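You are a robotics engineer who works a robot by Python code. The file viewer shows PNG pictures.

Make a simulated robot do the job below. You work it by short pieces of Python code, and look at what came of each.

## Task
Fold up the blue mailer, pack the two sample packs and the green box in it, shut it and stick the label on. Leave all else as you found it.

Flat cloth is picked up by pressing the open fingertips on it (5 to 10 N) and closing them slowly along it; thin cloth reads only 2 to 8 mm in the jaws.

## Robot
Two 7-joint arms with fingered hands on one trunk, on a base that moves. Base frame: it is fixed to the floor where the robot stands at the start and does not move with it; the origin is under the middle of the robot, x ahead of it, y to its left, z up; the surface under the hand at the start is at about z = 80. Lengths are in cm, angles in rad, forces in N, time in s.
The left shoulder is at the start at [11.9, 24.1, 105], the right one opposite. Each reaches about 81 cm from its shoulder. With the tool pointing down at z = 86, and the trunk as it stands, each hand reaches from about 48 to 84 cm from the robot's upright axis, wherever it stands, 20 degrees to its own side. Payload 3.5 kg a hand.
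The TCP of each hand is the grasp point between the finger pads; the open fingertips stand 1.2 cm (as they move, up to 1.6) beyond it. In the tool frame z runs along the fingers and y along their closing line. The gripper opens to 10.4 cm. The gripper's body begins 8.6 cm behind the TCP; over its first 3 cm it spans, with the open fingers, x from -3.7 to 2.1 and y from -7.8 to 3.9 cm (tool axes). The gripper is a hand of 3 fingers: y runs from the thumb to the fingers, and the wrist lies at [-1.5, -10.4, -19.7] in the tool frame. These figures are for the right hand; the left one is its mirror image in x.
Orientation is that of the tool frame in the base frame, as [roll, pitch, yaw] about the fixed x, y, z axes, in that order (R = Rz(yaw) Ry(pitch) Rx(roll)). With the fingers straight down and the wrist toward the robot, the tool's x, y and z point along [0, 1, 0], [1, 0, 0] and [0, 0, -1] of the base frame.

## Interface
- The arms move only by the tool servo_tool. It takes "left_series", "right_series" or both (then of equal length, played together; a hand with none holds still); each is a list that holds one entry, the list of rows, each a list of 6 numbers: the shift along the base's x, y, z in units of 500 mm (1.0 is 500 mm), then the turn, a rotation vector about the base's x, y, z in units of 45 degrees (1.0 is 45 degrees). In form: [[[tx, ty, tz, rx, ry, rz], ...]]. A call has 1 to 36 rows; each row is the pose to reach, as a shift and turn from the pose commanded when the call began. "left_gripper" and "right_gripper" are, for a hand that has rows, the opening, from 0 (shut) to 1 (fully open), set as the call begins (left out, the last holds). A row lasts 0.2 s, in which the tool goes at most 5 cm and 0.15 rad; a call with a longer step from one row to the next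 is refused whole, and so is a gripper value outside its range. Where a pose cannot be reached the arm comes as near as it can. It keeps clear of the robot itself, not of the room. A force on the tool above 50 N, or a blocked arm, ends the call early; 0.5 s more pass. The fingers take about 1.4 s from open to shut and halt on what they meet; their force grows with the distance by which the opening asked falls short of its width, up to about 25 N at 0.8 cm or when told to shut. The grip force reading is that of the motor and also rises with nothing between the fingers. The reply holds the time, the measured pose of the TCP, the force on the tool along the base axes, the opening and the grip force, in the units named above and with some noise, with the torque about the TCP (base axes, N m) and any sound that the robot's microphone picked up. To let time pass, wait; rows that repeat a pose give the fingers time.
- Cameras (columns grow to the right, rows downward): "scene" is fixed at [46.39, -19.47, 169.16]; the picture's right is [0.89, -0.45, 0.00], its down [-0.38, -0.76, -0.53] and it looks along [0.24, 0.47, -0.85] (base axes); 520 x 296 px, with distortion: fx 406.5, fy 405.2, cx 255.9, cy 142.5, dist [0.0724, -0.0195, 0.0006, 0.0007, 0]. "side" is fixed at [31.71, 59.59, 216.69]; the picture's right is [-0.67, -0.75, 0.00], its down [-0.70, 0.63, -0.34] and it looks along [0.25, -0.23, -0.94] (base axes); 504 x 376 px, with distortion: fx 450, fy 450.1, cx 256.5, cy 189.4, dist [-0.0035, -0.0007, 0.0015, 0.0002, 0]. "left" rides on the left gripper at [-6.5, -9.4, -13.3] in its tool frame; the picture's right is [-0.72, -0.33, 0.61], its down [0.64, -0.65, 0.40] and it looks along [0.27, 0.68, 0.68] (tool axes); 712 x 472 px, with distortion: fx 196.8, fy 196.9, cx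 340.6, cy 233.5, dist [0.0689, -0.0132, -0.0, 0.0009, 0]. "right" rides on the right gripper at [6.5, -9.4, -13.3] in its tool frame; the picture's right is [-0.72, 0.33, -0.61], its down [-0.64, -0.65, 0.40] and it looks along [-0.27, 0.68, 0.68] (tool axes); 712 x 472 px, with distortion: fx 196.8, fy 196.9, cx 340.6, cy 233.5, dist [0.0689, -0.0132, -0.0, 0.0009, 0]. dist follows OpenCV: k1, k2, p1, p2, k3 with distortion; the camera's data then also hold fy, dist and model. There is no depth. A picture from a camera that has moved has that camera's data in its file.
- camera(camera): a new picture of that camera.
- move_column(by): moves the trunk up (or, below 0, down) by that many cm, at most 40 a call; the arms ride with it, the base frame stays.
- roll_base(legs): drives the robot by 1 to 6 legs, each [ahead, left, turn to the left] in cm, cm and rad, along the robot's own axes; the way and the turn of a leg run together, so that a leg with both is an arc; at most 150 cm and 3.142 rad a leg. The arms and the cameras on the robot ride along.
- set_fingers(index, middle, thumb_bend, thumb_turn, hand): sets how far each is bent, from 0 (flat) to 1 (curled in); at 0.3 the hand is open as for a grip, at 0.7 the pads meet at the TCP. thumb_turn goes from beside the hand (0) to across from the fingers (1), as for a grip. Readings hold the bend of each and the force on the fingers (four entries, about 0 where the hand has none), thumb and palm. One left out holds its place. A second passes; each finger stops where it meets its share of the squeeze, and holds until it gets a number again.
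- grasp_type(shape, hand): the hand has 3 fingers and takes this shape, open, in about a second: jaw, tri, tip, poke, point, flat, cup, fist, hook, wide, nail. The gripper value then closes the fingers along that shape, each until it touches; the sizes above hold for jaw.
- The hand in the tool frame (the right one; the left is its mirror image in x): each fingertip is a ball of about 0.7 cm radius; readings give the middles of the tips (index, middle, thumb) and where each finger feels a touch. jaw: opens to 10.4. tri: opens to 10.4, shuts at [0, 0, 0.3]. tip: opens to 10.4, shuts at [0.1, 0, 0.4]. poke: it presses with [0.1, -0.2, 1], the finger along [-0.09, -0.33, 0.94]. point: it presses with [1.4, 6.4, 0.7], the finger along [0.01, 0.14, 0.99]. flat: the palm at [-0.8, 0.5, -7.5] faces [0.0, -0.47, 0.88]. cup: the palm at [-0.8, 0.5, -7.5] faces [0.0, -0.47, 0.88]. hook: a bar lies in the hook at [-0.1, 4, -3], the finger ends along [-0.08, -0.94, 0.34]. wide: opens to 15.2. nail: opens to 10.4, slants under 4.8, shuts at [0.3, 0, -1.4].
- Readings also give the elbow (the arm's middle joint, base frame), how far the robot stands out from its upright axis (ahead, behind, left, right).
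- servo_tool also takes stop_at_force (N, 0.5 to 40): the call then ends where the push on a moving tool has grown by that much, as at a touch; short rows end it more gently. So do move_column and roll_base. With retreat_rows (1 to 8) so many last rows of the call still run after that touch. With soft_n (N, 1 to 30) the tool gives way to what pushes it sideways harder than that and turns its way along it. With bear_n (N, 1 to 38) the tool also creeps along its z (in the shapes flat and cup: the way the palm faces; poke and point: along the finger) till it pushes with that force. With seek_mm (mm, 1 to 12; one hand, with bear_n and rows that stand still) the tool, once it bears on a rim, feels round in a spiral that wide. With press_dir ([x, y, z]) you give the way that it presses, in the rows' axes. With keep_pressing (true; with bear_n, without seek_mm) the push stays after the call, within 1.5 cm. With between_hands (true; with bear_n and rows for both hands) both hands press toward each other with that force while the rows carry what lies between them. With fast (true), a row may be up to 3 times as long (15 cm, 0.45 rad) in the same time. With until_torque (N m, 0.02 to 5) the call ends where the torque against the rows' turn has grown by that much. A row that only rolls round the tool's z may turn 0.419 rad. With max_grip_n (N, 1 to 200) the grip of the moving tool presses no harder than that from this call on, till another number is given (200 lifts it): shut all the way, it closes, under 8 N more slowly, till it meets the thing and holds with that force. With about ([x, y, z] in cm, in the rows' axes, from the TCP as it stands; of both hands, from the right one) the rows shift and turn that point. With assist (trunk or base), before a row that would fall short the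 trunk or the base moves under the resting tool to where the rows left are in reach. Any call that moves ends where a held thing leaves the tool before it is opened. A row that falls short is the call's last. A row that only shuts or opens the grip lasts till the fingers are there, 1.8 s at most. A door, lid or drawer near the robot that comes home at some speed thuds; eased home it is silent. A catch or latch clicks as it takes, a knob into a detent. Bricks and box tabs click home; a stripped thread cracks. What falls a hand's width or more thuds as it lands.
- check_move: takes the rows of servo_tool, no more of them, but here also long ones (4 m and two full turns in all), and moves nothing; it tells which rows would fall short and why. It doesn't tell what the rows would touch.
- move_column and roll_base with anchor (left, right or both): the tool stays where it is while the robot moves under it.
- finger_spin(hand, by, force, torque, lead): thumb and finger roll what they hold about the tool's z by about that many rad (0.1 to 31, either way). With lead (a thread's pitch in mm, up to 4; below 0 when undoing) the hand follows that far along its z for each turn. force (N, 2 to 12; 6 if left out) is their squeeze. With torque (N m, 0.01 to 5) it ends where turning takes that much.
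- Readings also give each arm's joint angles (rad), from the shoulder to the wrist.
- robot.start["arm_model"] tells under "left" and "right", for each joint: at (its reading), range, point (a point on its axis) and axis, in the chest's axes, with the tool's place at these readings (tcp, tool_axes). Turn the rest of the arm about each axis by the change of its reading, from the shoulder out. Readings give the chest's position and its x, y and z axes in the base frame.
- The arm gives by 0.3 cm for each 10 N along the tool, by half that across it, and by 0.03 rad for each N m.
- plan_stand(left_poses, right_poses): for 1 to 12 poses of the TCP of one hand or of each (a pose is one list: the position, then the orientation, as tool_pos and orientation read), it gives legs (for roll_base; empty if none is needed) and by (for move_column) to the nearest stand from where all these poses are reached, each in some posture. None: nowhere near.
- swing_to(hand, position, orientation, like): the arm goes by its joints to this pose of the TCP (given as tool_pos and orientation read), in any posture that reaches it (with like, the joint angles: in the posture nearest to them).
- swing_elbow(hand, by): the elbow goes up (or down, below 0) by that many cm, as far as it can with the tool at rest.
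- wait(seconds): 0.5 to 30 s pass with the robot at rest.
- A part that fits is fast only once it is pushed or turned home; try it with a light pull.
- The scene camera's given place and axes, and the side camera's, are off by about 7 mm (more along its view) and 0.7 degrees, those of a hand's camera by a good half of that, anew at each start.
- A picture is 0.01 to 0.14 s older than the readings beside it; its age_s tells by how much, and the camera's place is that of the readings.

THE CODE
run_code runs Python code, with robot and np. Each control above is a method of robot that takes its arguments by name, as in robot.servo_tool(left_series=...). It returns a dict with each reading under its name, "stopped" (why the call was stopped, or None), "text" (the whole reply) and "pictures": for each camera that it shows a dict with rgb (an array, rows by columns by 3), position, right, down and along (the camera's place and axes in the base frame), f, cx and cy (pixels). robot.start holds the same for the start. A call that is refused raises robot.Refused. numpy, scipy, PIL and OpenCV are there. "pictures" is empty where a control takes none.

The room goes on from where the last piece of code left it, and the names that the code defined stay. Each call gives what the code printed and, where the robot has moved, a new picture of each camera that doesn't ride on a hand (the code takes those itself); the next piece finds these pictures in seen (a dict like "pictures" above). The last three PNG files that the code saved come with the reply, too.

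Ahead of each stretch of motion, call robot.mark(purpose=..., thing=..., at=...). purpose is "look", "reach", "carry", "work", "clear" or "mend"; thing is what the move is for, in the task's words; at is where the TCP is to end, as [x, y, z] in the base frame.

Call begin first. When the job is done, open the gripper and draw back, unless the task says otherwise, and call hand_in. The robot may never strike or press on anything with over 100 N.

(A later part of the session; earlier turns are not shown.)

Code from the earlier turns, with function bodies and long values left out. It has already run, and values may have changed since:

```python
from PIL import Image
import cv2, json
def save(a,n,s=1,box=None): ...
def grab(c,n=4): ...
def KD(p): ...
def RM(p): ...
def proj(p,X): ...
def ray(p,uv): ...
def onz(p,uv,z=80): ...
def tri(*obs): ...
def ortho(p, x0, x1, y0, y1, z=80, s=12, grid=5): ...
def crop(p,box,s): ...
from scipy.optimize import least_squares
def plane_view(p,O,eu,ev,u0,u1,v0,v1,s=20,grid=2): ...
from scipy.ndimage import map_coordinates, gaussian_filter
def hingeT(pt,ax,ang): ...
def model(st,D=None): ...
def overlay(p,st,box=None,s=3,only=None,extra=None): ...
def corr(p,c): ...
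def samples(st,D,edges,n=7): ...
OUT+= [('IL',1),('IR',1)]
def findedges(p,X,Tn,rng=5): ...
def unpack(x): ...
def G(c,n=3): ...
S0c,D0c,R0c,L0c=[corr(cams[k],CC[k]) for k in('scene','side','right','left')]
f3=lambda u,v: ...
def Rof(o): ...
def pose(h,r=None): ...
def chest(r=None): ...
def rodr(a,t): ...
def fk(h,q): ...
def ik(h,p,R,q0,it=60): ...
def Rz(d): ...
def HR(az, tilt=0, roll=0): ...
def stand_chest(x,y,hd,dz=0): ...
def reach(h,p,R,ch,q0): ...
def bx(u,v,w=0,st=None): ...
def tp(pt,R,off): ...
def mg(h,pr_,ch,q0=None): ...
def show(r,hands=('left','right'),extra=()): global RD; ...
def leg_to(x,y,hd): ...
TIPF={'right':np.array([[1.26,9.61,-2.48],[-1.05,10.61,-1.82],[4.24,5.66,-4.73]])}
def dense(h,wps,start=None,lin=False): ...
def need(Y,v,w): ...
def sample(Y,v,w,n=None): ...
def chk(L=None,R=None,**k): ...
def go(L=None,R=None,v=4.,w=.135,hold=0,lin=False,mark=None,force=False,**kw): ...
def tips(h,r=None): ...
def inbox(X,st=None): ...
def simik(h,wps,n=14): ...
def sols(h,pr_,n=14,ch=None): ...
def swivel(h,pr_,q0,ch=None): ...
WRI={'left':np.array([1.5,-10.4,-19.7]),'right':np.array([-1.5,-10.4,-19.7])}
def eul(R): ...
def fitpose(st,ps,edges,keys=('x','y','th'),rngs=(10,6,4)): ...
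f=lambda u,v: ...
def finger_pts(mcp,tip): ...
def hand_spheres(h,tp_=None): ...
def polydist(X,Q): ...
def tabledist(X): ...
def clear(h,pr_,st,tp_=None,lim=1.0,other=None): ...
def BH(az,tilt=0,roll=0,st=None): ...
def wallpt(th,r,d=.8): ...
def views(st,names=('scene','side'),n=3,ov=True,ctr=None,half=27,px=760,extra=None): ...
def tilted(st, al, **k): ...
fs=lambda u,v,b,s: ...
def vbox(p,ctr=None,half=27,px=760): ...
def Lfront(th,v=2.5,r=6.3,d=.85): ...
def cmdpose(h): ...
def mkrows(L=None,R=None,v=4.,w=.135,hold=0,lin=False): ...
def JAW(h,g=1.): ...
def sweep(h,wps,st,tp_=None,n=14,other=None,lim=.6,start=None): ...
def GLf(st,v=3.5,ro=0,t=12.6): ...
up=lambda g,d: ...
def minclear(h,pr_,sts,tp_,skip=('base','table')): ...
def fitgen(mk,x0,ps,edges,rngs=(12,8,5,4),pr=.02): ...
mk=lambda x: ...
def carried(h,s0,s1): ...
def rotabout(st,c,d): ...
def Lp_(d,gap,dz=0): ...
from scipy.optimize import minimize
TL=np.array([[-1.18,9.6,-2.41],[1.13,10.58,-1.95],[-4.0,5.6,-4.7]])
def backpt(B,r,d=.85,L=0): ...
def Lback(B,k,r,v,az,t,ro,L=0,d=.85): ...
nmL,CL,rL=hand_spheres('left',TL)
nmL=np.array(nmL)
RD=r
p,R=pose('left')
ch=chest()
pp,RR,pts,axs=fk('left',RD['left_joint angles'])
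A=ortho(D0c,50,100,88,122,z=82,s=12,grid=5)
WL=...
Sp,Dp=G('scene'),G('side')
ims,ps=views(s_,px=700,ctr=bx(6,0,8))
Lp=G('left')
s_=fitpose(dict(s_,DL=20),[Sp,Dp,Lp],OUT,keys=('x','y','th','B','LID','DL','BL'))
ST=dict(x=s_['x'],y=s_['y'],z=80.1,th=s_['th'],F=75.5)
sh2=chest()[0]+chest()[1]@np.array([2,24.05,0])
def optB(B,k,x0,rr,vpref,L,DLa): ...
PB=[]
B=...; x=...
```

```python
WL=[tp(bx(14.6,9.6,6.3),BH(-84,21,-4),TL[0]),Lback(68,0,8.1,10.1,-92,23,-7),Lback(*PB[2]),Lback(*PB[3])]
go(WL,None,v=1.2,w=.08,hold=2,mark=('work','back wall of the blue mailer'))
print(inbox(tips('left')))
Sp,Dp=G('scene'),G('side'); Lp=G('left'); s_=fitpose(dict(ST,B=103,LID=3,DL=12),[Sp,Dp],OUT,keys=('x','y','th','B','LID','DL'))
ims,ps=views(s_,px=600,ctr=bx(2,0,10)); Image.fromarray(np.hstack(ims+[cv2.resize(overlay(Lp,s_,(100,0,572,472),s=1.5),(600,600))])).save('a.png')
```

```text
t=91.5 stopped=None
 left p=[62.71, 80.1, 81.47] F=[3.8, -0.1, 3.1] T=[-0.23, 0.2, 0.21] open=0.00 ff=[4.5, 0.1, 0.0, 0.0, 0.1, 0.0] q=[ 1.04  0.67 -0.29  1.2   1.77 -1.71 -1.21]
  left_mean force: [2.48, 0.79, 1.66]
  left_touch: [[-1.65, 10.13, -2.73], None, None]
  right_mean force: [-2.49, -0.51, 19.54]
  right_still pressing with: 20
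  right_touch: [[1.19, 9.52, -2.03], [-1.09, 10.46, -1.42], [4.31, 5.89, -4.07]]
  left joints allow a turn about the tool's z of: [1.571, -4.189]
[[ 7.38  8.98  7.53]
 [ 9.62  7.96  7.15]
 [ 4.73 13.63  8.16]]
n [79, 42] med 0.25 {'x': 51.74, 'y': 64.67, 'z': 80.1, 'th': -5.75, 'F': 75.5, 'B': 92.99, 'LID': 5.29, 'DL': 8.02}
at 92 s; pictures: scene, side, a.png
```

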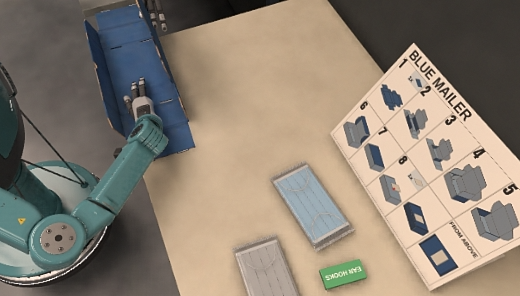

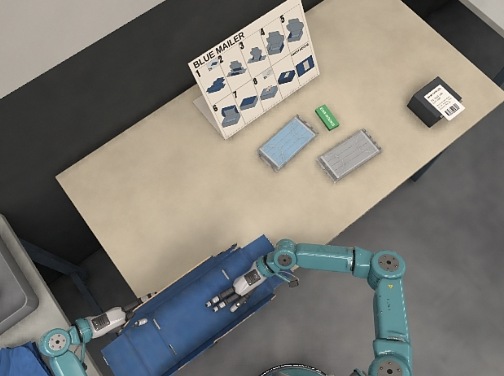

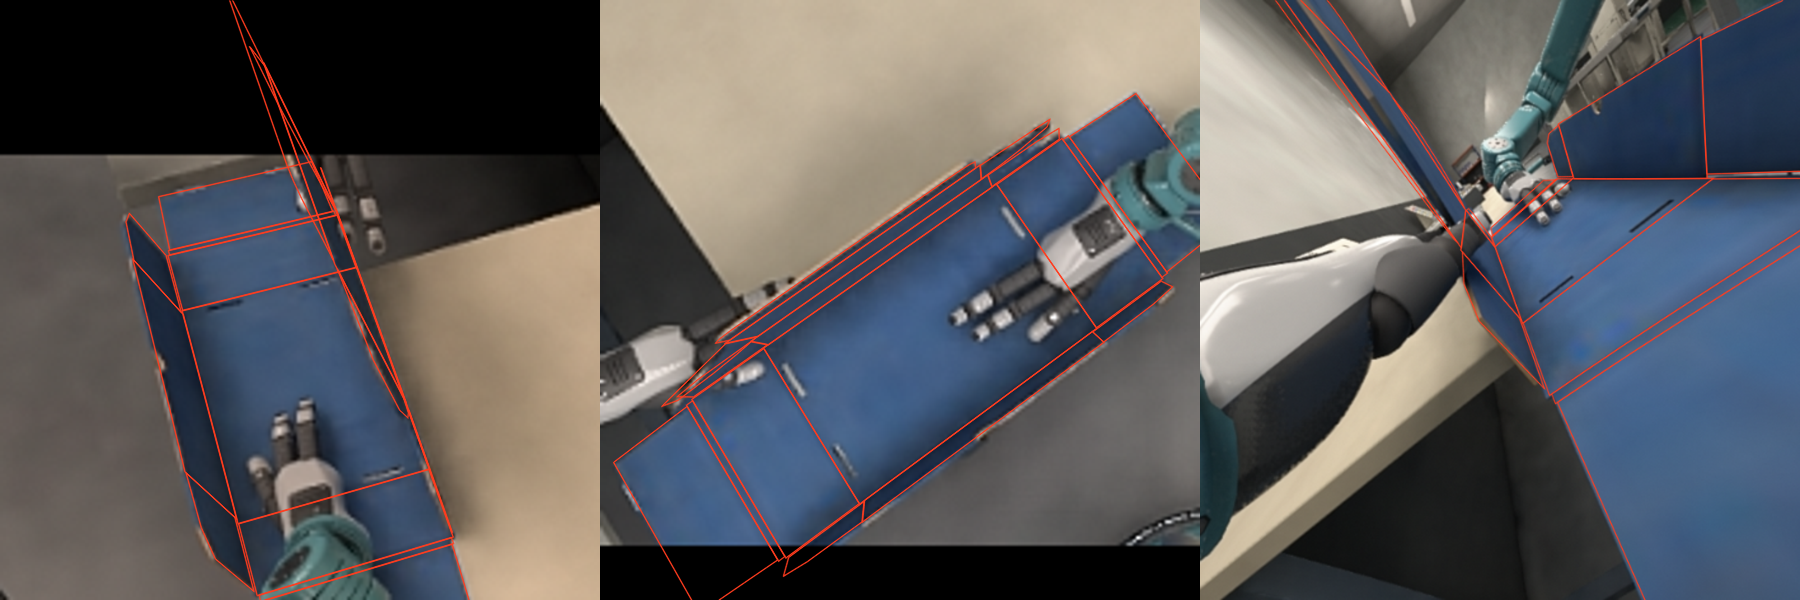

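```python
ST=dict(x=51.65,y=64.72,z=80.1,th=-5.2,F=75.5)
WL=[Lback(110,0,6.7,9.2,-91,21,-3),Lback(123,0,6.45,9.2,-88,21,0),Lback(138,0,6.3,8.8,-83,20,6)]
for x in WL: print(clear('left',x,dict(ST,B=136),TL,lim=-9,other=pose('right')))
print(clear('left',WL[-1],dict(ST,B=137),TL,lim=.5),clear('right',pose('right'),dict(ST,B=136,LID=5),lim=1))
go(WL,None,v=1.0,w=.08,hold=3,mark=('work','back wall of the blue mailer'))
print(inbox(tips('left')))
Sp,Dp=G('scene'),G('side'); Lp=G('left'); s_=fitpose(dict(ST,B=132,LID=3,DL=8),[Sp,Dp],OUT,keys=('x','y','th','B','LID'))
ims,ps=views(s_,px=600,ctr=bx(-2,0,10)); Image.fromarray(np.hstack(ims+[cv2.resize(overlay(Lp,s_,(100,0,572,472),s=1.5),(600,600))])).save('a.png')
```

```text
{}
{}
{}
{'B:index': -0.0, 'LID:index': 0.5, 'DL:thumb': -0.1} {'base:index': -0.1, 'base:middle': -0.1, 'base:thumb': 0.0, 'SR:thumb': 0.4, 'table:index': 0.0, 'table:middle': 0.1, 'table:thumb': 0.2}
t=94.2 stopped=None
 left p=[58.22, 81.58, 79.82] F=[3.3, 6.1, 0.5] T=[-0.55, 0.17, 0.1] open=9.56 ff=[4.3, 0.1, 0.0, 0.0, 3.9, 0.1] q=[ 0.57  0.84 -0.06  1.75  1.74 -1.36 -1.09]
  left_mean force: [4.34, 4.65, 0.82]
  left_touch: [[-1.48, 9.45, -2.18], None, [-3.34, 4.34, -6.16]]
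  right_mean force: [-2.23, -0.92, 18.75]
  right_still pressing with: 20
  right_touch: [[1.23, 9.54, -2.11], [-1.04, 10.44, -1.53], [3.91, 5.69, -3.98]]
  left joints allow a turn about the tool's z of: [2.443, -2.269]
[[ 4.3   9.11  5.27]
 [ 6.73  8.34  5.5 ]
 [ 0.9  13.15  5.7 ]]
n [59, 9] med 0.09 {'x': 51.74, 'y': 64.65, 'z': 80.1, 'th': -5.69, 'F': 75.5, 'B': 136.11, 'LID': -4.62, 'DL': 8}
at 95 s; pictures: scene, side, a.png
```

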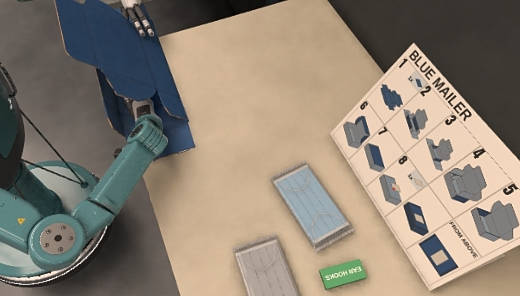

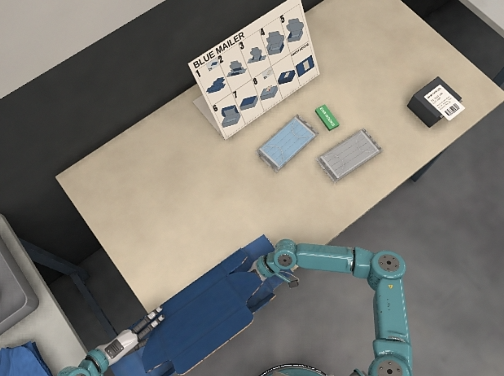

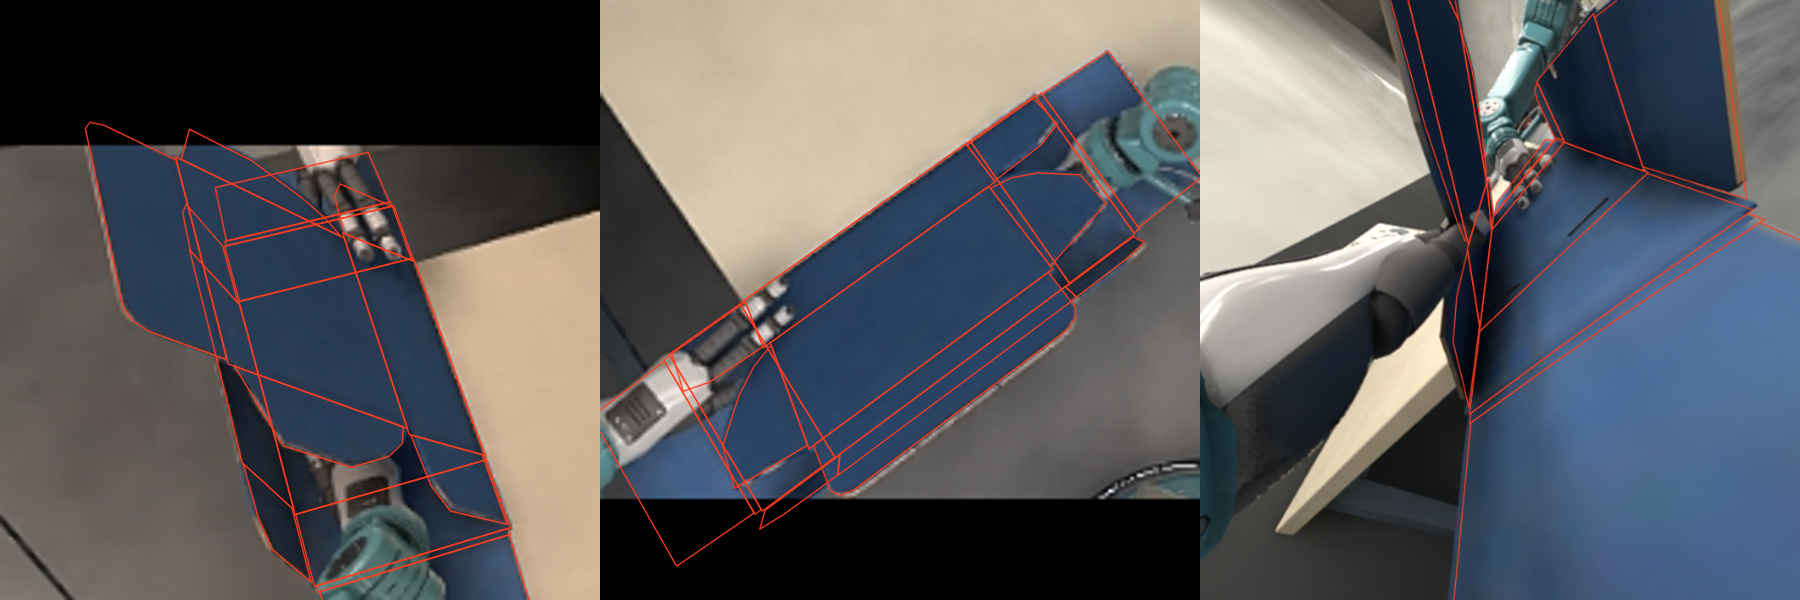

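```python
ST=dict(x=51.74,y=64.65,z=80.1,th=-5.69,F=75.5)
p0,R0_=cmdpose('left'); e=Rz(ST['th'])
go([(p0+e@[0,1.0,-.9],R0_)],None,v=.5,hold=2,mark=('work','back wall of the blue mailer'))
print(inbox(tips('left')))
r=robot.wait(seconds=8); print(r['left_mean force'],r['left_finger forces']); RD=r
WL=[Lback(120,0,6.6,10.2,-88,21,0),Lback(100,0,7.0,10.3,-91,21,-3),Lback(80,0,7.6,10.8,-92,21,-5),Lback(62,0,7.8,12.0,-90,20,-5)]
go(WL,None,v=1.6,w=.1,hold=1,mark=('clear','back wall of the blue mailer'))
print(inbox(tips('left')))
Sp,Dp=G('scene'),G('side'); Lp=G('left'); s_=fitpose(dict(ST,B=76,LID=0,DL=8),[Sp,Dp],OUT,keys=('x','y','th','B','LID','F'))
ims,ps=views(s_,px=600,ctr=bx(2,0,10)); Image.fromarray(np.hstack(ims+[cv2.resize(overlay(Lp,s_,(100,0,572,472),s=1.5),(600,600))])).save('a.png')
```

```text
t=96.5 stopped=None
 left p=[58.15, 82.29, 79.22] F=[1.6, -2.3, 4.8] T=[-0.25, 0.19, 0.16] open=0.00 ff=[4.9, 0.0, 0.0, 0.0, 0.0, 0.0] q=[ 0.56  0.85 -0.06  1.72  1.75 -1.36 -1.12]
  left_mean force: [1.63, -2.53, 4.29]
  left_touch: [[-1.61, 9.54, -2.37], None, None]
  right_mean force: [-1.23, 0.55, 19.22]
  right_still pressing with: 20
  right_touch: [[1.2, 9.5, -2.15], [-0.99, 10.39, -1.5], [3.72, 5.45, -4.12]]
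  left joints allow a turn about the tool's z of: [2.443, -2.269]
[[ 3.99  9.76  4.97]
 [ 6.42  9.14  4.86]
 [ 0.51 13.92  5.02]]
[2.0, -1.94, 5.57] [5.4, 0.0, 0.1, 0.0, 0.0, 0.1]
t=107.7 stopped=None
 left p=[66.89, 83.32, 80.86] F=[-0.1, -0.7, 0.6] T=[-0.03, -0.02, 0.0] open=0.00 ff=[0.1, 0.0, 0.1, 0.0, 0.0, 0.1] q=[ 1.22  0.65 -0.36  0.88  1.7  -1.75 -1.36]
  right_still pressing with: 20
  right_touch: [[1.2, 9.41, -2.04], [-1.0, 10.47, -1.36], [4.56, 5.63, -3.98]]
  left joints allow a turn about the tool's z of: [0.349, -4.014]
[[12.5  11.89  6.38]
 [14.79 10.79  6.19]
 [ 9.66 16.32  7.4 ]]
n [74, 56] med 0.13 {'x': 51.64, 'y': 64.66, 'z': 80.1, 'th': -5.47, 'F': 75.82, 'B': 71.37, 'LID': -1.32, 'DL': 8}
at 108 s; pictures: scene, side, a.png
```

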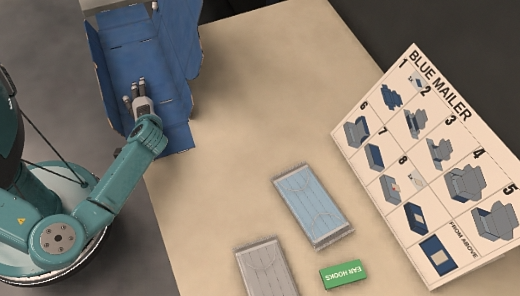

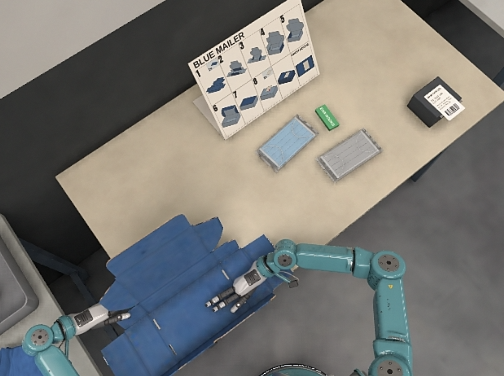

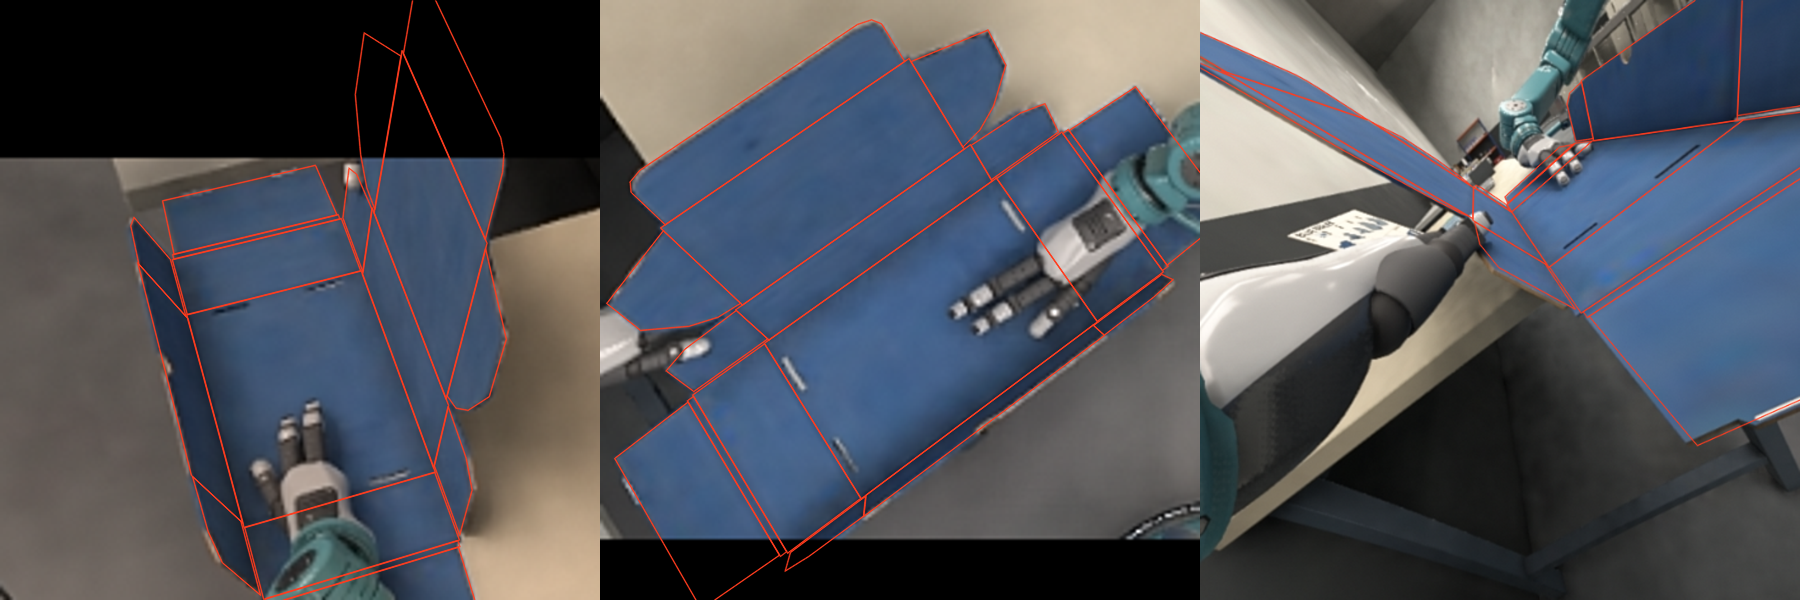

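```python
ST=dict(x=51.64,y=64.66,z=80.1,th=-5.47,F=75.8,B=71.4,LID=-1.3,DL=8)
def ppt(st,k,u,v,d=.85):
    T=model(st)[1][k]; return (T@np.array([u,v,-d,1.]))[:3]
def earpose(name,ang,k,az,t=14,s=5.6,r=4.8,d=.85,dw=0,h='left',ro=0):
    su=1 if name[0]=='B' else -1; sv=1 if name[1]=='L' else -1
    st=dict(ST,**{name:ang}); st[name[0]]+=dw
    return tp(ppt(st,name,su*(8.21+r),sv*(12.4+s),d),BH(az,t,ro),(TL if h=='left' else TIPF['right'])[k]),st
EB=[('BL',-8,0,-84,14,5.6,4.8,.85,0),('BL',20,0,-86,14,5.6,4.8,.85,6),('BL',45,0,-86,14,5.8,4.8,.85,8),('BL',70,0,-80,14,6.2,4.8,.85,4),('BL',95,1,-72,12,4.6,4.8,.85,0),('BL',118,1,-66,10,5.2,4.8,.85,-4),('BL',140,1,-60,10,5.6,4.8,.85,-8)]
EF=[('FL',-10,1,-72,14,5.6,4.8,.85,0),('FL',20,1,-74,14,5.6,4.8,.85,6),('FL',50,1,-78,14,5.6,4.8,.85,8),('FL',80,1,-82,12,5.8,4.8,.85,3),('FL',110,1,-86,10,6.0,4.8,.85,-3),('FL',140,1,-90,10,6.4,4.8,.85,-8)]
for E,ex in((EB,{}),(EF,{'BL':76})):
  for e in E:
    pr_,st=earpose(*e); st.update(ex); st[e[0]]=max(st[e[0]],0); print(e[:2],mg('left',pr_,chest(),RD['left_joint angles']),clear('left',pr_,st,TL,lim=.6,other=pose('right')),inbox(pr_[0]+pr_[1]@TL[1]))
```

```text
('BL', -8) 0.52(j6) {'BL:index': 0.1} [13.69 17.01  3.82]
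('BL', 20) 0.53(j6) {'BL:index': 0.1} [10.55 17.05  4.72]
('BL', 45) 0.57(j6) {'BL:index': 0.1} [ 8.03 16.2   5.15]
('BL', 70) 0.68(j6) {'BL:index': 0.1, 'BL:middle': 0.3} [ 6.53 14.67  5.83]
('BL', 95) 0.57(j4) {'BL:index': 0.6, 'BL:middle': 0.1} [ 5.33 12.85  6.03]
('BL', 118) 0.42(j4) {'BL:middle': 0.1} [ 5.45 10.71  6.35]
('BL', 140) 0.33(j4) {'BL:middle': 0.1} [6.56 8.66 6.19]
('FL', -10) 0.19(j4) {} [-11.14  17.77   4.21]
('FL', 20) 0.30(j4) {'FL:middle': 0.1} [-7.79 17.95  4.91]
('FL', 50) 0.41(j4) {'FL:middle': 0.1} [-5.01 16.65  5.17]
('FL', 80) 0.43(j4) {'FL:middle': 0.1} [-3.69 14.24  5.79]
('FL', 110) 0.41(j4) {'FL:index': 0.2, 'FL:middle': 0.1} [-3.97 11.15  6.34]
('FL', 140) 0.35(j4) {'FL:index': -0.7, 'FL:middle': 0.1} [-5.61  8.04  6.24]
at 108 s; pictures: none, as the robot has not moved
```

```python
p0,R0_=cmdpose('left'); e=Rz(ST['th'])
W0=[(p0+e@[-.2,4.5,0],R0_),earpose(*EB[0])[0]]; sweep('left',W0,ST,TL,lim=.4)
go(W0+[earpose(*x)[0] for x in EB[1:]],None,v=1.6,w=.1,hold=10,mark=('work','back left ear of the blue mailer'))
print(inbox(tips('left')))
Sp,Dp=G('scene'),G('side'); Lp=G('left'); s_=dict(ST,BL=135,B=65)
ims,ps=views(s_,px=600,ctr=bx(2,5,5),half=20); Image.fromarray(np.hstack(ims+[cv2.resize(overlay(Lp,s_,(100,0,572,472),s=1.5),(600,600))])).save('a.png')
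```

```text
sweep left {'BL:thumb': (-0.0, np.float64(0.08)), 'BL:index': (0.1, np.float64(1.0))}
t=113.8 stopped=None
 left p=[53.77, 81.54, 82.58] F=[-0.6, 0.8, 0.3] T=[-0.01, -0.05, 0.03] open=0.00 ff=[0.1, 0.6, 0.0, 0.0, 0.1, 0.0] q=[ 0.42  1.1  -0.05  2.17  1.48 -1.13 -0.32]
  left_mean force: [-0.25, 0.72, 0.27]
  left_touch: [None, [1.53, 11.25, -1.6], None]
  right_mean force: [-1.08, -0.05, 19.82]
  right_still pressing with: 20
  right_touch: [[1.22, 9.51, -2.06], [-1.01, 10.4, -1.45], [3.75, 5.49, -4.08]]
  left joints allow a turn about the tool's z of: [3.142, -2.618]
[[ 4.03  8.78  6.2 ]
 [ 6.4   8.93  6.  ]
 [-0.59 10.87  8.19]]
at 114 s; pictures: scene, side, a.png
```

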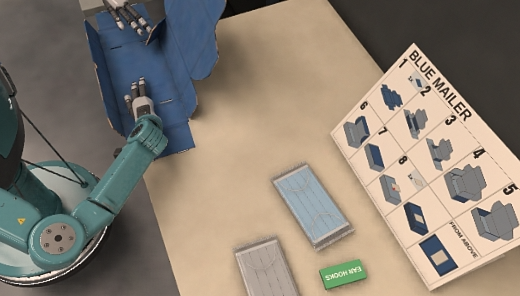

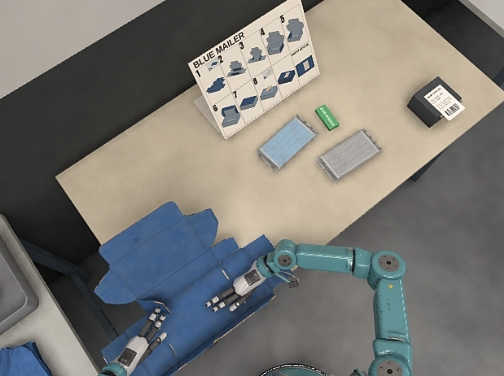

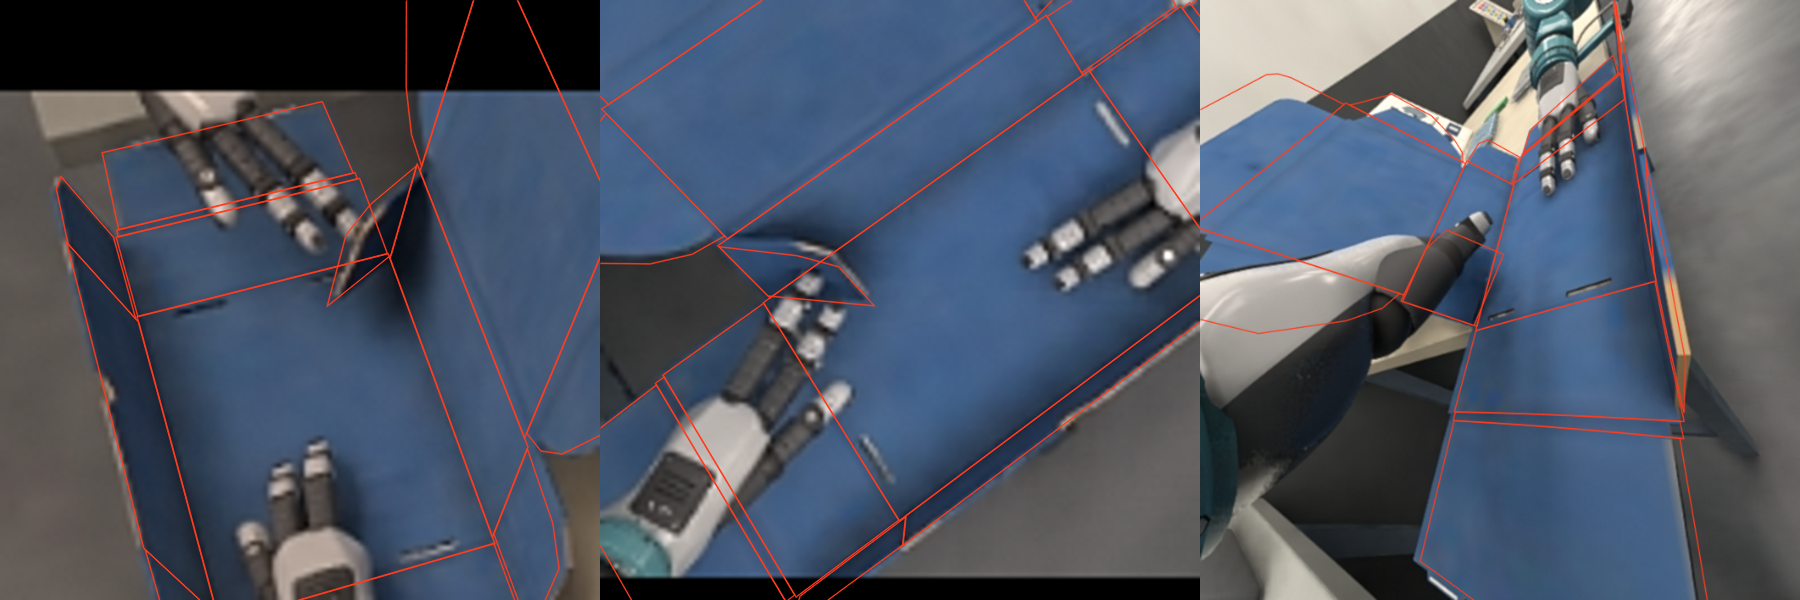

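```python
def findany(p,X,Tn,rng=5):
    g=gaussian_filter(p['rgb'].astype(float),(.6,.6,0)); uv=proj(p,X); t=proj(p,X+.1*Tn)-uv; t/=np.linalg.norm(t,axis=1)[:,None]+1e-9; return uv
def fitpts(st,keys,obs):
    x0=np.array([st.get(k,0) for k in keys],float)
    def res(x):
        W,_=model(dict(st,**dict(zip(keys,x)))); return np.r_[np.concatenate([proj(p,W[k][i])[0]-uv for p,k,i,uv in obs]),(x-x0)*.01]
    o=least_squares(res,x0); s=dict(st,**{k:round(float(v),1) for k,v in zip(keys,o.x)}); print({k:s[k] for k in keys},'rms',np.sqrt(np.mean(o.fun**2)).round(2)); return s
s_=fitpose(dict(ST,B=60,BL=135),[Sp,Dp],OUT,keys=('B','LID'))
def zoom(p,X,half,px,st=None,only=None):
    uv=proj(p,X)[0]; hw=max(int(half*p['f']/np.linalg.norm(X-p['position'])),4); b=(int(uv[0])-hw,int(uv[1])-hw,int(uv[0])+hw,int(uv[1])+hw)
    return cv2.resize(overlay(p,st,b,px/(2*hw),only=only),(px,px))
Rp=G('right'); X=bx(7,9,5)
Image.fromarray(np.vstack([np.hstack([zoom(p,X,9,450,st,only=['BL','B']) for p in(Sp,Dp,Lp)]) for st in(None,s_)])).save('a.png')
```

```text
n [77, 54] med 0.2 {'x': 51.64, 'y': 64.66, 'z': 80.1, 'th': -5.47, 'F': 75.8, 'B': 58.94, 'LID': 0.71, 'DL': 8, 'BL': 135}
at 114 s; pictures: a.png
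```

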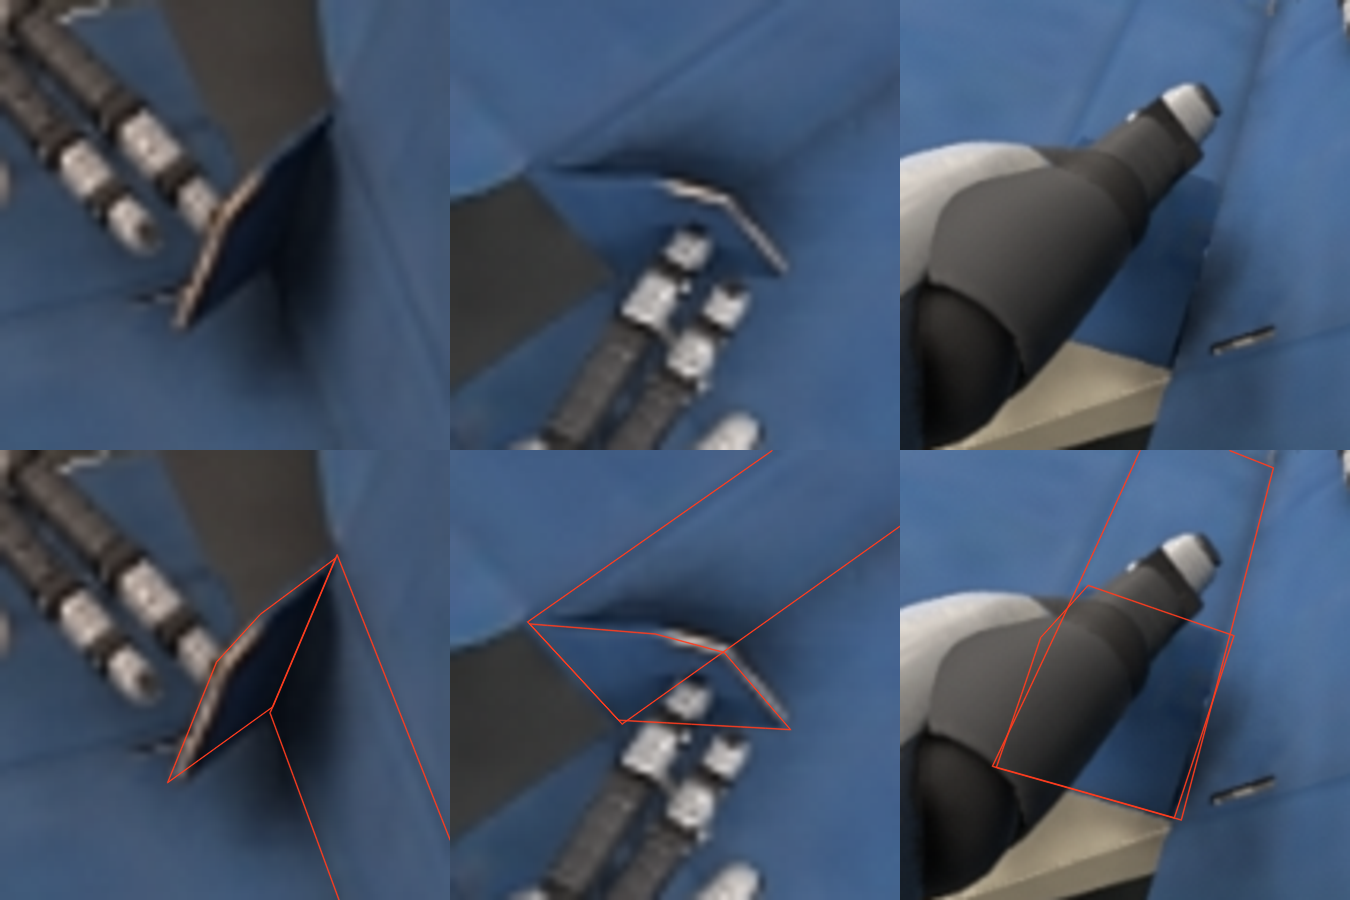

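```python
EF[-1]=('FL',140,0,-86,10,5.2,4.8,.85,-9)
st1=dict(ST,BL=76)
W0=[tp(bx(4.5,12.8,6.6),BH(-68,12),TL[1]),tp(bx(1.5,17,8.2),BH(-72,12),TL[1]),tp(bx(-7,20,10),BH(-74,13),TL[1]),tp(bx(-11.6,19.5,8),BH(-74,14),TL[1]),earpose('FL',-13,1,-74,14)[0]]
sweep('left',W0[1:],st1,TL,lim=.8,start=W0[0],n=24)
go(W0,None,v=3,mark=('reach','front left ear of the blue mailer'))
Sp,Dp=G('scene'),G('side'); s_=fitpose(st1,[Sp,Dp],OUT,keys=('B','LID')); X=bx(7,12,5)
Image.fromarray(np.hstack([zoom(p,X,9,450,s_,only=['BL','B']) for p in(Sp,Dp)])).save('b.png')
go([earpose(*x)[0] for x in EF[1:]],None,v=1.6,w=.1,hold=10,mark=('work','front left ear of the blue mailer'))
print(inbox(tips('left')))
Sp,Dp=G('scene'),G('side'); Lp=G('left'); s_=dict(s_,FL=135,F=66)
ims,ps=views(s_,px=600,ctr=bx(0,8,5),half=17); Image.fromarray(np.hstack(ims+[cv2.resize(overlay(Lp,s_,(100,0,572,472),s=1.5),(600,600))])).save('a.png')
```

```text
sweep left {'BL:index': (0.4, np.float64(0.04)), 'BL:middle': (-0.6, np.float64(0.04))}
t=116.9 stopped=None
 left p=[38.83, 92.77, 79.78] F=[-0.3, 0.5, 0.9] T=[0.02, 0.0, -0.01] open=0.00 ff=[0.1, 0.0, 0.0, 0.0, 0.1, 0.0] q=[-0.31  0.62  0.88  2.31  1.8  -1.64 -0.98]
  right_still pressing with: 20
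  right_touch: [[1.17, 9.49, -2.11], [-1.01, 10.38, -1.4], [4.06, 5.43, -4.09]]
  left joints allow a turn about the tool's z of: [2.793, -0.524]
n [74, 55] med 0.13 {'x': 51.64, 'y': 64.66, 'z': 80.1, 'th': -5.47, 'F': 75.8, 'B': 58.7, 'LID': -0.14, 'DL': 8, 'BL': 76}
t=122.0 stopped=None
 left p=[47.5, 83.01, 81.98] F=[0.1, 0.2, 0.4] T=[-0.06, 0.02, 0.06] open=9.60 ff=[0.5, 0.0, 0.1, 0.1, 0.0, 0.1] q=[ 0.31  0.99  0.13  2.15  1.76 -1.44 -0.79]
  left_mean force: [0.52, 0.31, 0.26]
  left_touch: [[-1.54, 10.38, -2.3], None, None]
  right_mean force: [-0.98, 0.18, 20.65]
  right_still pressing with: 20
  right_touch: [[1.17, 9.47, -2.03], [-0.92, 10.43, -1.56], [4.48, 5.59, -4.05]]
  left joints allow a turn about the tool's z of: [2.967, -0.873]
[[-6.33  8.8   6.05]
 [-4.05  7.91  5.61]
 [-9.54 12.86  7.61]]
at 122 s; pictures: scene, side, b.png, a.png
```

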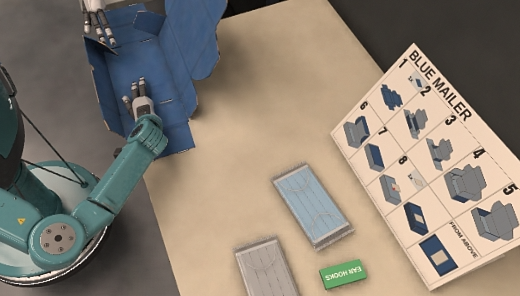

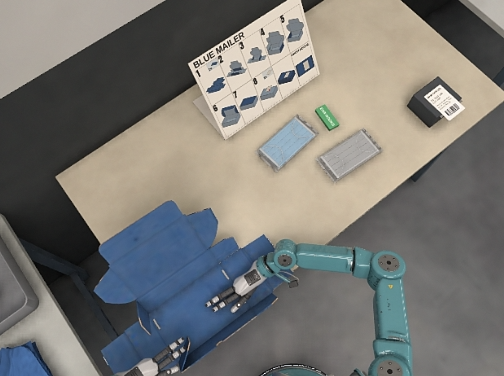

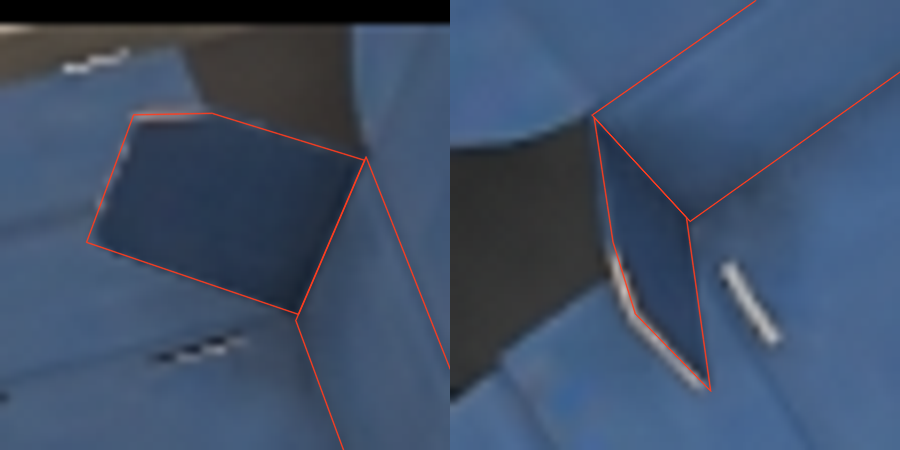

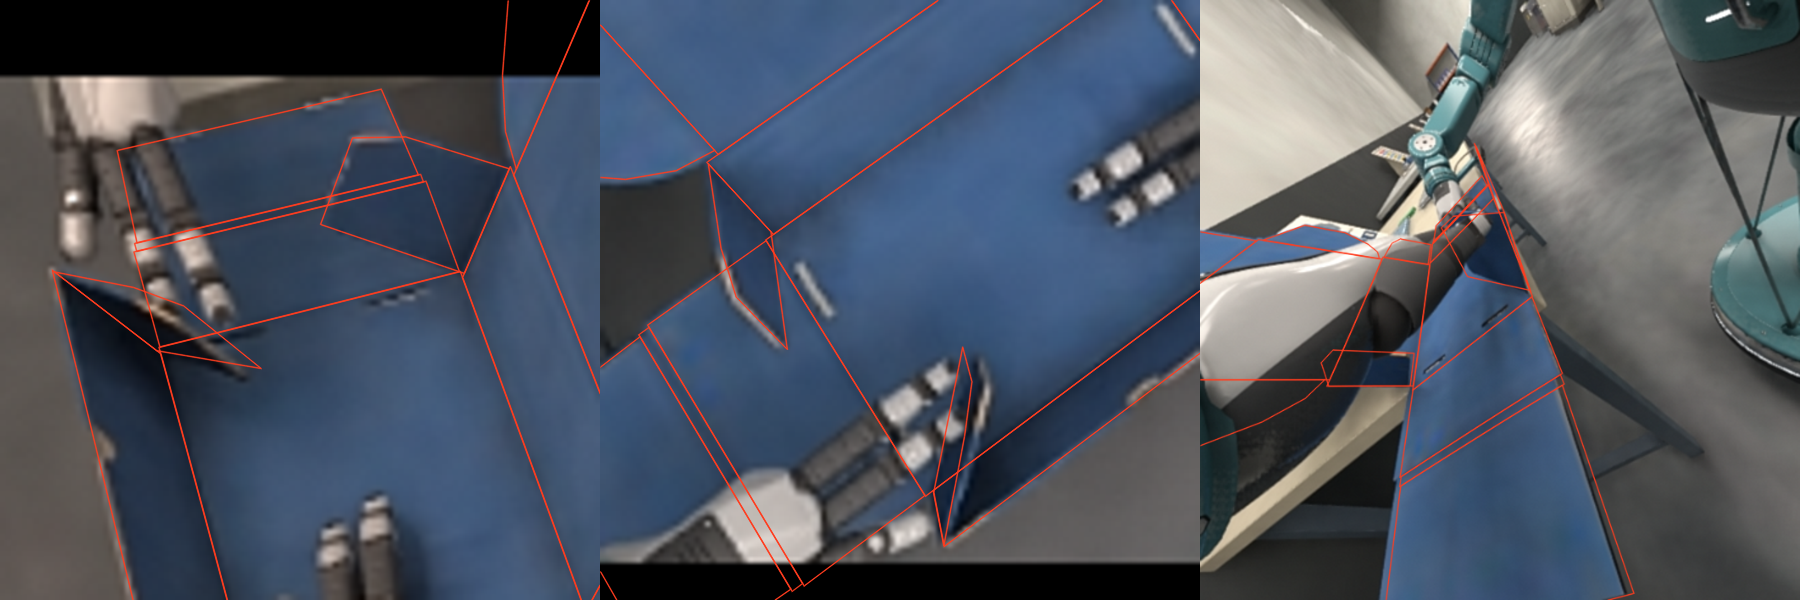

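```python
st1=dict(ST,B=58.7,LID=0,F=66,BL=76,FL=82)
W0=[tp(bx(-3.5,14.5,6.5),BH(-84,12),TL[0]),tp(bx(3,18,5.5),BH(-86,16),TL[0]),tp(bx(12.5,16.5,4.8),BH(-88,18),TL[0]),Lback(52,0,6.3,10.8,-90,18,-3)]
sweep('left',W0[1:],st1,TL,lim=.8,start=W0[0],n=30)
W1=[Lback(70,0,6.2,10.6,-90,18,-3),Lback(97,0,6.2,10.6,-90,18,-3)]
print(clear('left',W1[-1],dict(st1,B=92),TL))
go(W0,None,v=3,mark=('reach','back wall of the blue mailer'))
go(W1,None,v=1.2,hold=5,mark=('work','back wall of the blue mailer'))
print(inbox(tips('left')))
Sp,Dp=G('scene'),G('side'); s_=fitpose(dict(st1,B=90),[Sp,Dp],OUT,keys=('x','y','th','B','LID','F'))
ims,ps=views(s_,px=600,ctr=bx(0,8,5),half=17); Image.fromarray(np.hstack(ims)).save('a.png')
```

```text
sweep left {'FL:index': (0.8, np.float64(0.03)), 'B:index': (0.1, np.float64(1.0)), 'BL:index': (0.1, np.float64(1.0)), 'DL:index': (0.4, np.float64(1.0)), 'LID:index': (0.6, np.float64(1.0))}
{'B:index': -0.5, 'BL:index': -0.4, 'LID:index': -0.0, 'DL:index': -0.1}
t=125.1 stopped=None
 left p=[67.09, 82.31, 79.2] F=[-0.1, -0.4, -0.2] T=[-0.01, 0.01, 0.03] open=9.60 ff=[0.1, 0.0, 0.0, 0.1, 0.0, 0.1] q=[ 1.16  0.63 -0.32  0.96  1.63 -1.7  -1.36]
  right_still pressing with: 20
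  right_touch: [[1.17, 9.45, -2.16], [-1.02, 10.39, -1.43], [4.47, 5.72, -4.01]]
  left joints allow a turn about the tool's z of: [0.349, -4.014]
t=128.0 stopped=None
 left p=[62.73, 82.73, 81.11] F=[4.5, -0.1, -1.0] T=[0.08, 0.2, 0.32] open=9.60 ff=[3.9, 0.0, 0.0, 0.1, 0.1, 0.1] q=[ 0.98  0.73 -0.23  1.29  1.71 -1.68 -1.17]
  left_mean force: [3.81, -1.0, 0.71]
  left_touch: [[-1.9, 8.4, -3.94], None, None]
  right_mean force: [-1.46, 0.0, 20.47]
  right_still pressing with: 20
  right_touch: [[1.25, 9.51, -2.11], [-0.98, 10.42, -1.52], [4.19, 5.71, -4.04]]
  left joints allow a turn about the tool's z of: [1.745, -4.014]
[[ 8.53 10.77  6.36]
 [10.85  9.58  5.96]
 [ 5.71 15.04  7.52]]
n [75, 31] med 0.16 {'x': 51.67, 'y': 64.79, 'z': 80.1, 'th': -5.25, 'F': 66.16, 'B': 93.44, 'LID': -0.32, 'DL': 8, 'BL': 76, 'FL': 82}
at 128 s; pictures: scene, side, a.png
```

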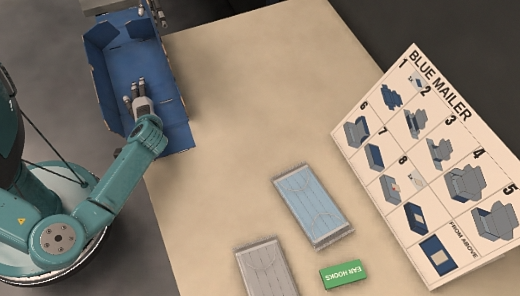

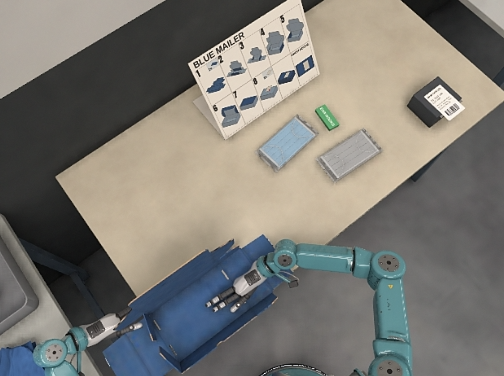

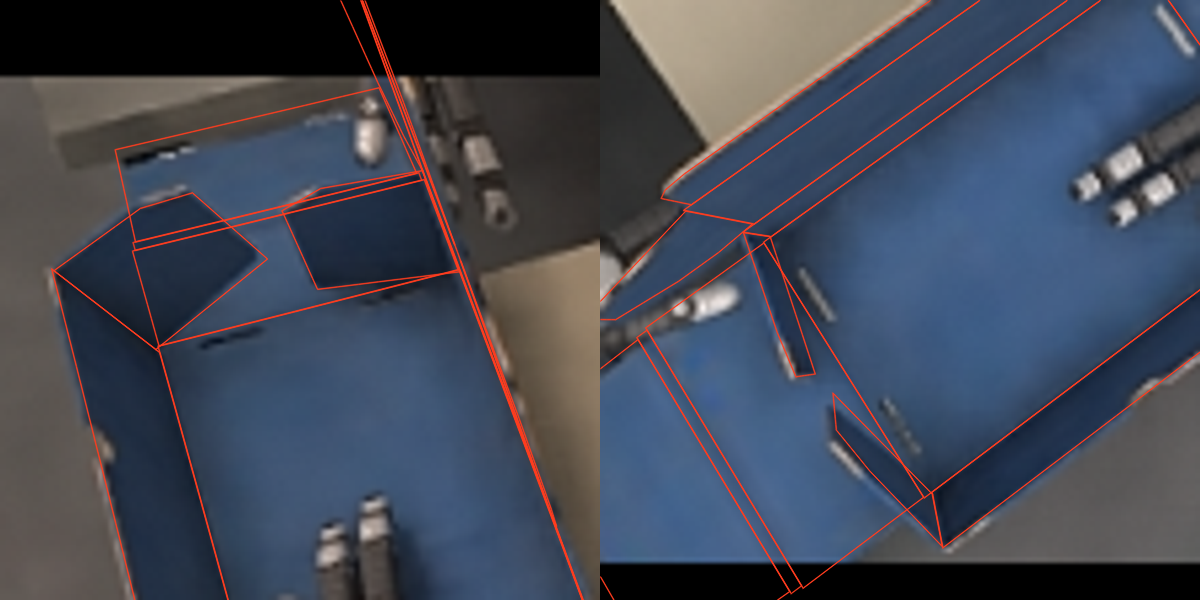

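```python
ST.update(x=51.67,y=64.79,th=-5.25); st1=dict(ST,B=71,LID=0,F=66,BL=76,FL=80)
def Lfr(th,v=10.3,r=6.2,az=-76,t=16):
    a,b=wallpt(th,r,.85); return tp(bx(-8.21+a,v,b),BH(az,t),TL[1])
W0=[Lback(72,0,6.2,11.8,-90,18,-3),tp(bx(11,17,5.3),BH(-88,18),TL[0]),tp(bx(0,18.5,5.3),BH(-82,18),TL[1]),tp(bx(-11.5,16.5,5),BH(-78,20),TL[1]),Lfr(56,v=11.5,t=22)]
sweep('left',W0[1:],st1,TL,lim=.8,start=W0[0],n=30)
print([mg('left',x,chest(),RD['left_joint angles']) for x in W0[2:]+[Lfr(97)]])
go(W0,None,v=3,mark=('reach','front wall of the blue mailer'))
Sp,Dp=G('scene'),G('side'); s_=fitpose(st1,[Sp,Dp],OUT,keys=('x','y','th','B','LID','F'))
go([Lfr(75,t=20),Lfr(97,t=18)],None,v=1.2,hold=5,mark=('work','front wall of the blue mailer'))
print(inbox(tips('left')))
Sp,Dp=G('scene'),G('side'); s_=fitpose(dict(s_,F=92),[Sp,Dp],OUT,keys=('x','y','th','B','LID','F'))
ims,ps=views(s_,px=600,ctr=bx(0,8,5),half=17); Image.fromarray(np.hstack(ims)).save('a.png')
```

```text
sweep left {'B:index': (0.5, np.float64(0.03)), 'BL:index': (0.5, np.float64(0.03))}
['0.62(j6)', '0.28(j4)', '0.12(j4)', '0.12(j4)']
t=131.7 stopped=None
 left p=[37.69, 86.27, 79.05] F=[-1.5, 0.1, -0.6] T=[-0.01, -0.01, -0.01] open=0.00 ff=[0.0, 0.0, 0.1, 0.0, 0.0, 0.0] q=[-0.34  0.57  0.72  2.4   1.8  -1.47 -1.  ]
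  right_still pressing with: 20
  right_touch: [[1.22, 9.44, -2.12], [-1.0, 10.33, -1.47], [3.73, 5.5, -4.16]]
  left joints allow a turn about the tool's z of: [2.618, -0.349]
n [79, 53] med 0.17 {'x': 51.51, 'y': 64.75, 'z': 80.1, 'th': -4.86, 'F': 67.06, 'B': 75.25, 'LID': -0.8, 'DL': 8, 'BL': 76, 'FL': 80}
t=134.6 stopped=None
 left p=[41.64, 84.96, 81.3] F=[-3.0, 0.8, -1.3] T=[0.05, -0.08, -0.24] open=0.00 ff=[0.0, 2.8, 0.1, 0.1, 0.0, 0.0] q=[-0.16  0.75  0.6   2.37  1.76 -1.42 -0.82]
  left_mean force: [-2.1, 0.83, -0.28]
  left_touch: [None, [1.47, 11.06, -1.85], None]
  right_mean force: [-0.86, 0.9, 20.02]
  right_still pressing with: 20
  right_touch: [[1.21, 9.49, -2.11], [-0.99, 10.38, -1.53], [4.12, 5.36, -4.15]]
  left joints allow a turn about the tool's z of: [2.967, -0.349]
[[-11.02  10.75   6.62]
 [ -8.71  10.29   6.32]
 [-14.88  14.41   7.49]]
n [76, 53] med 0.17 {'x': 51.59, 'y': 64.75, 'z': 80.1, 'th': -5.08, 'F': 93.67, 'B': 75.34, 'LID': -0.83, 'DL': 8, 'BL': 76, 'FL': 80}
at 135 s; pictures: scene, side, a.png
```

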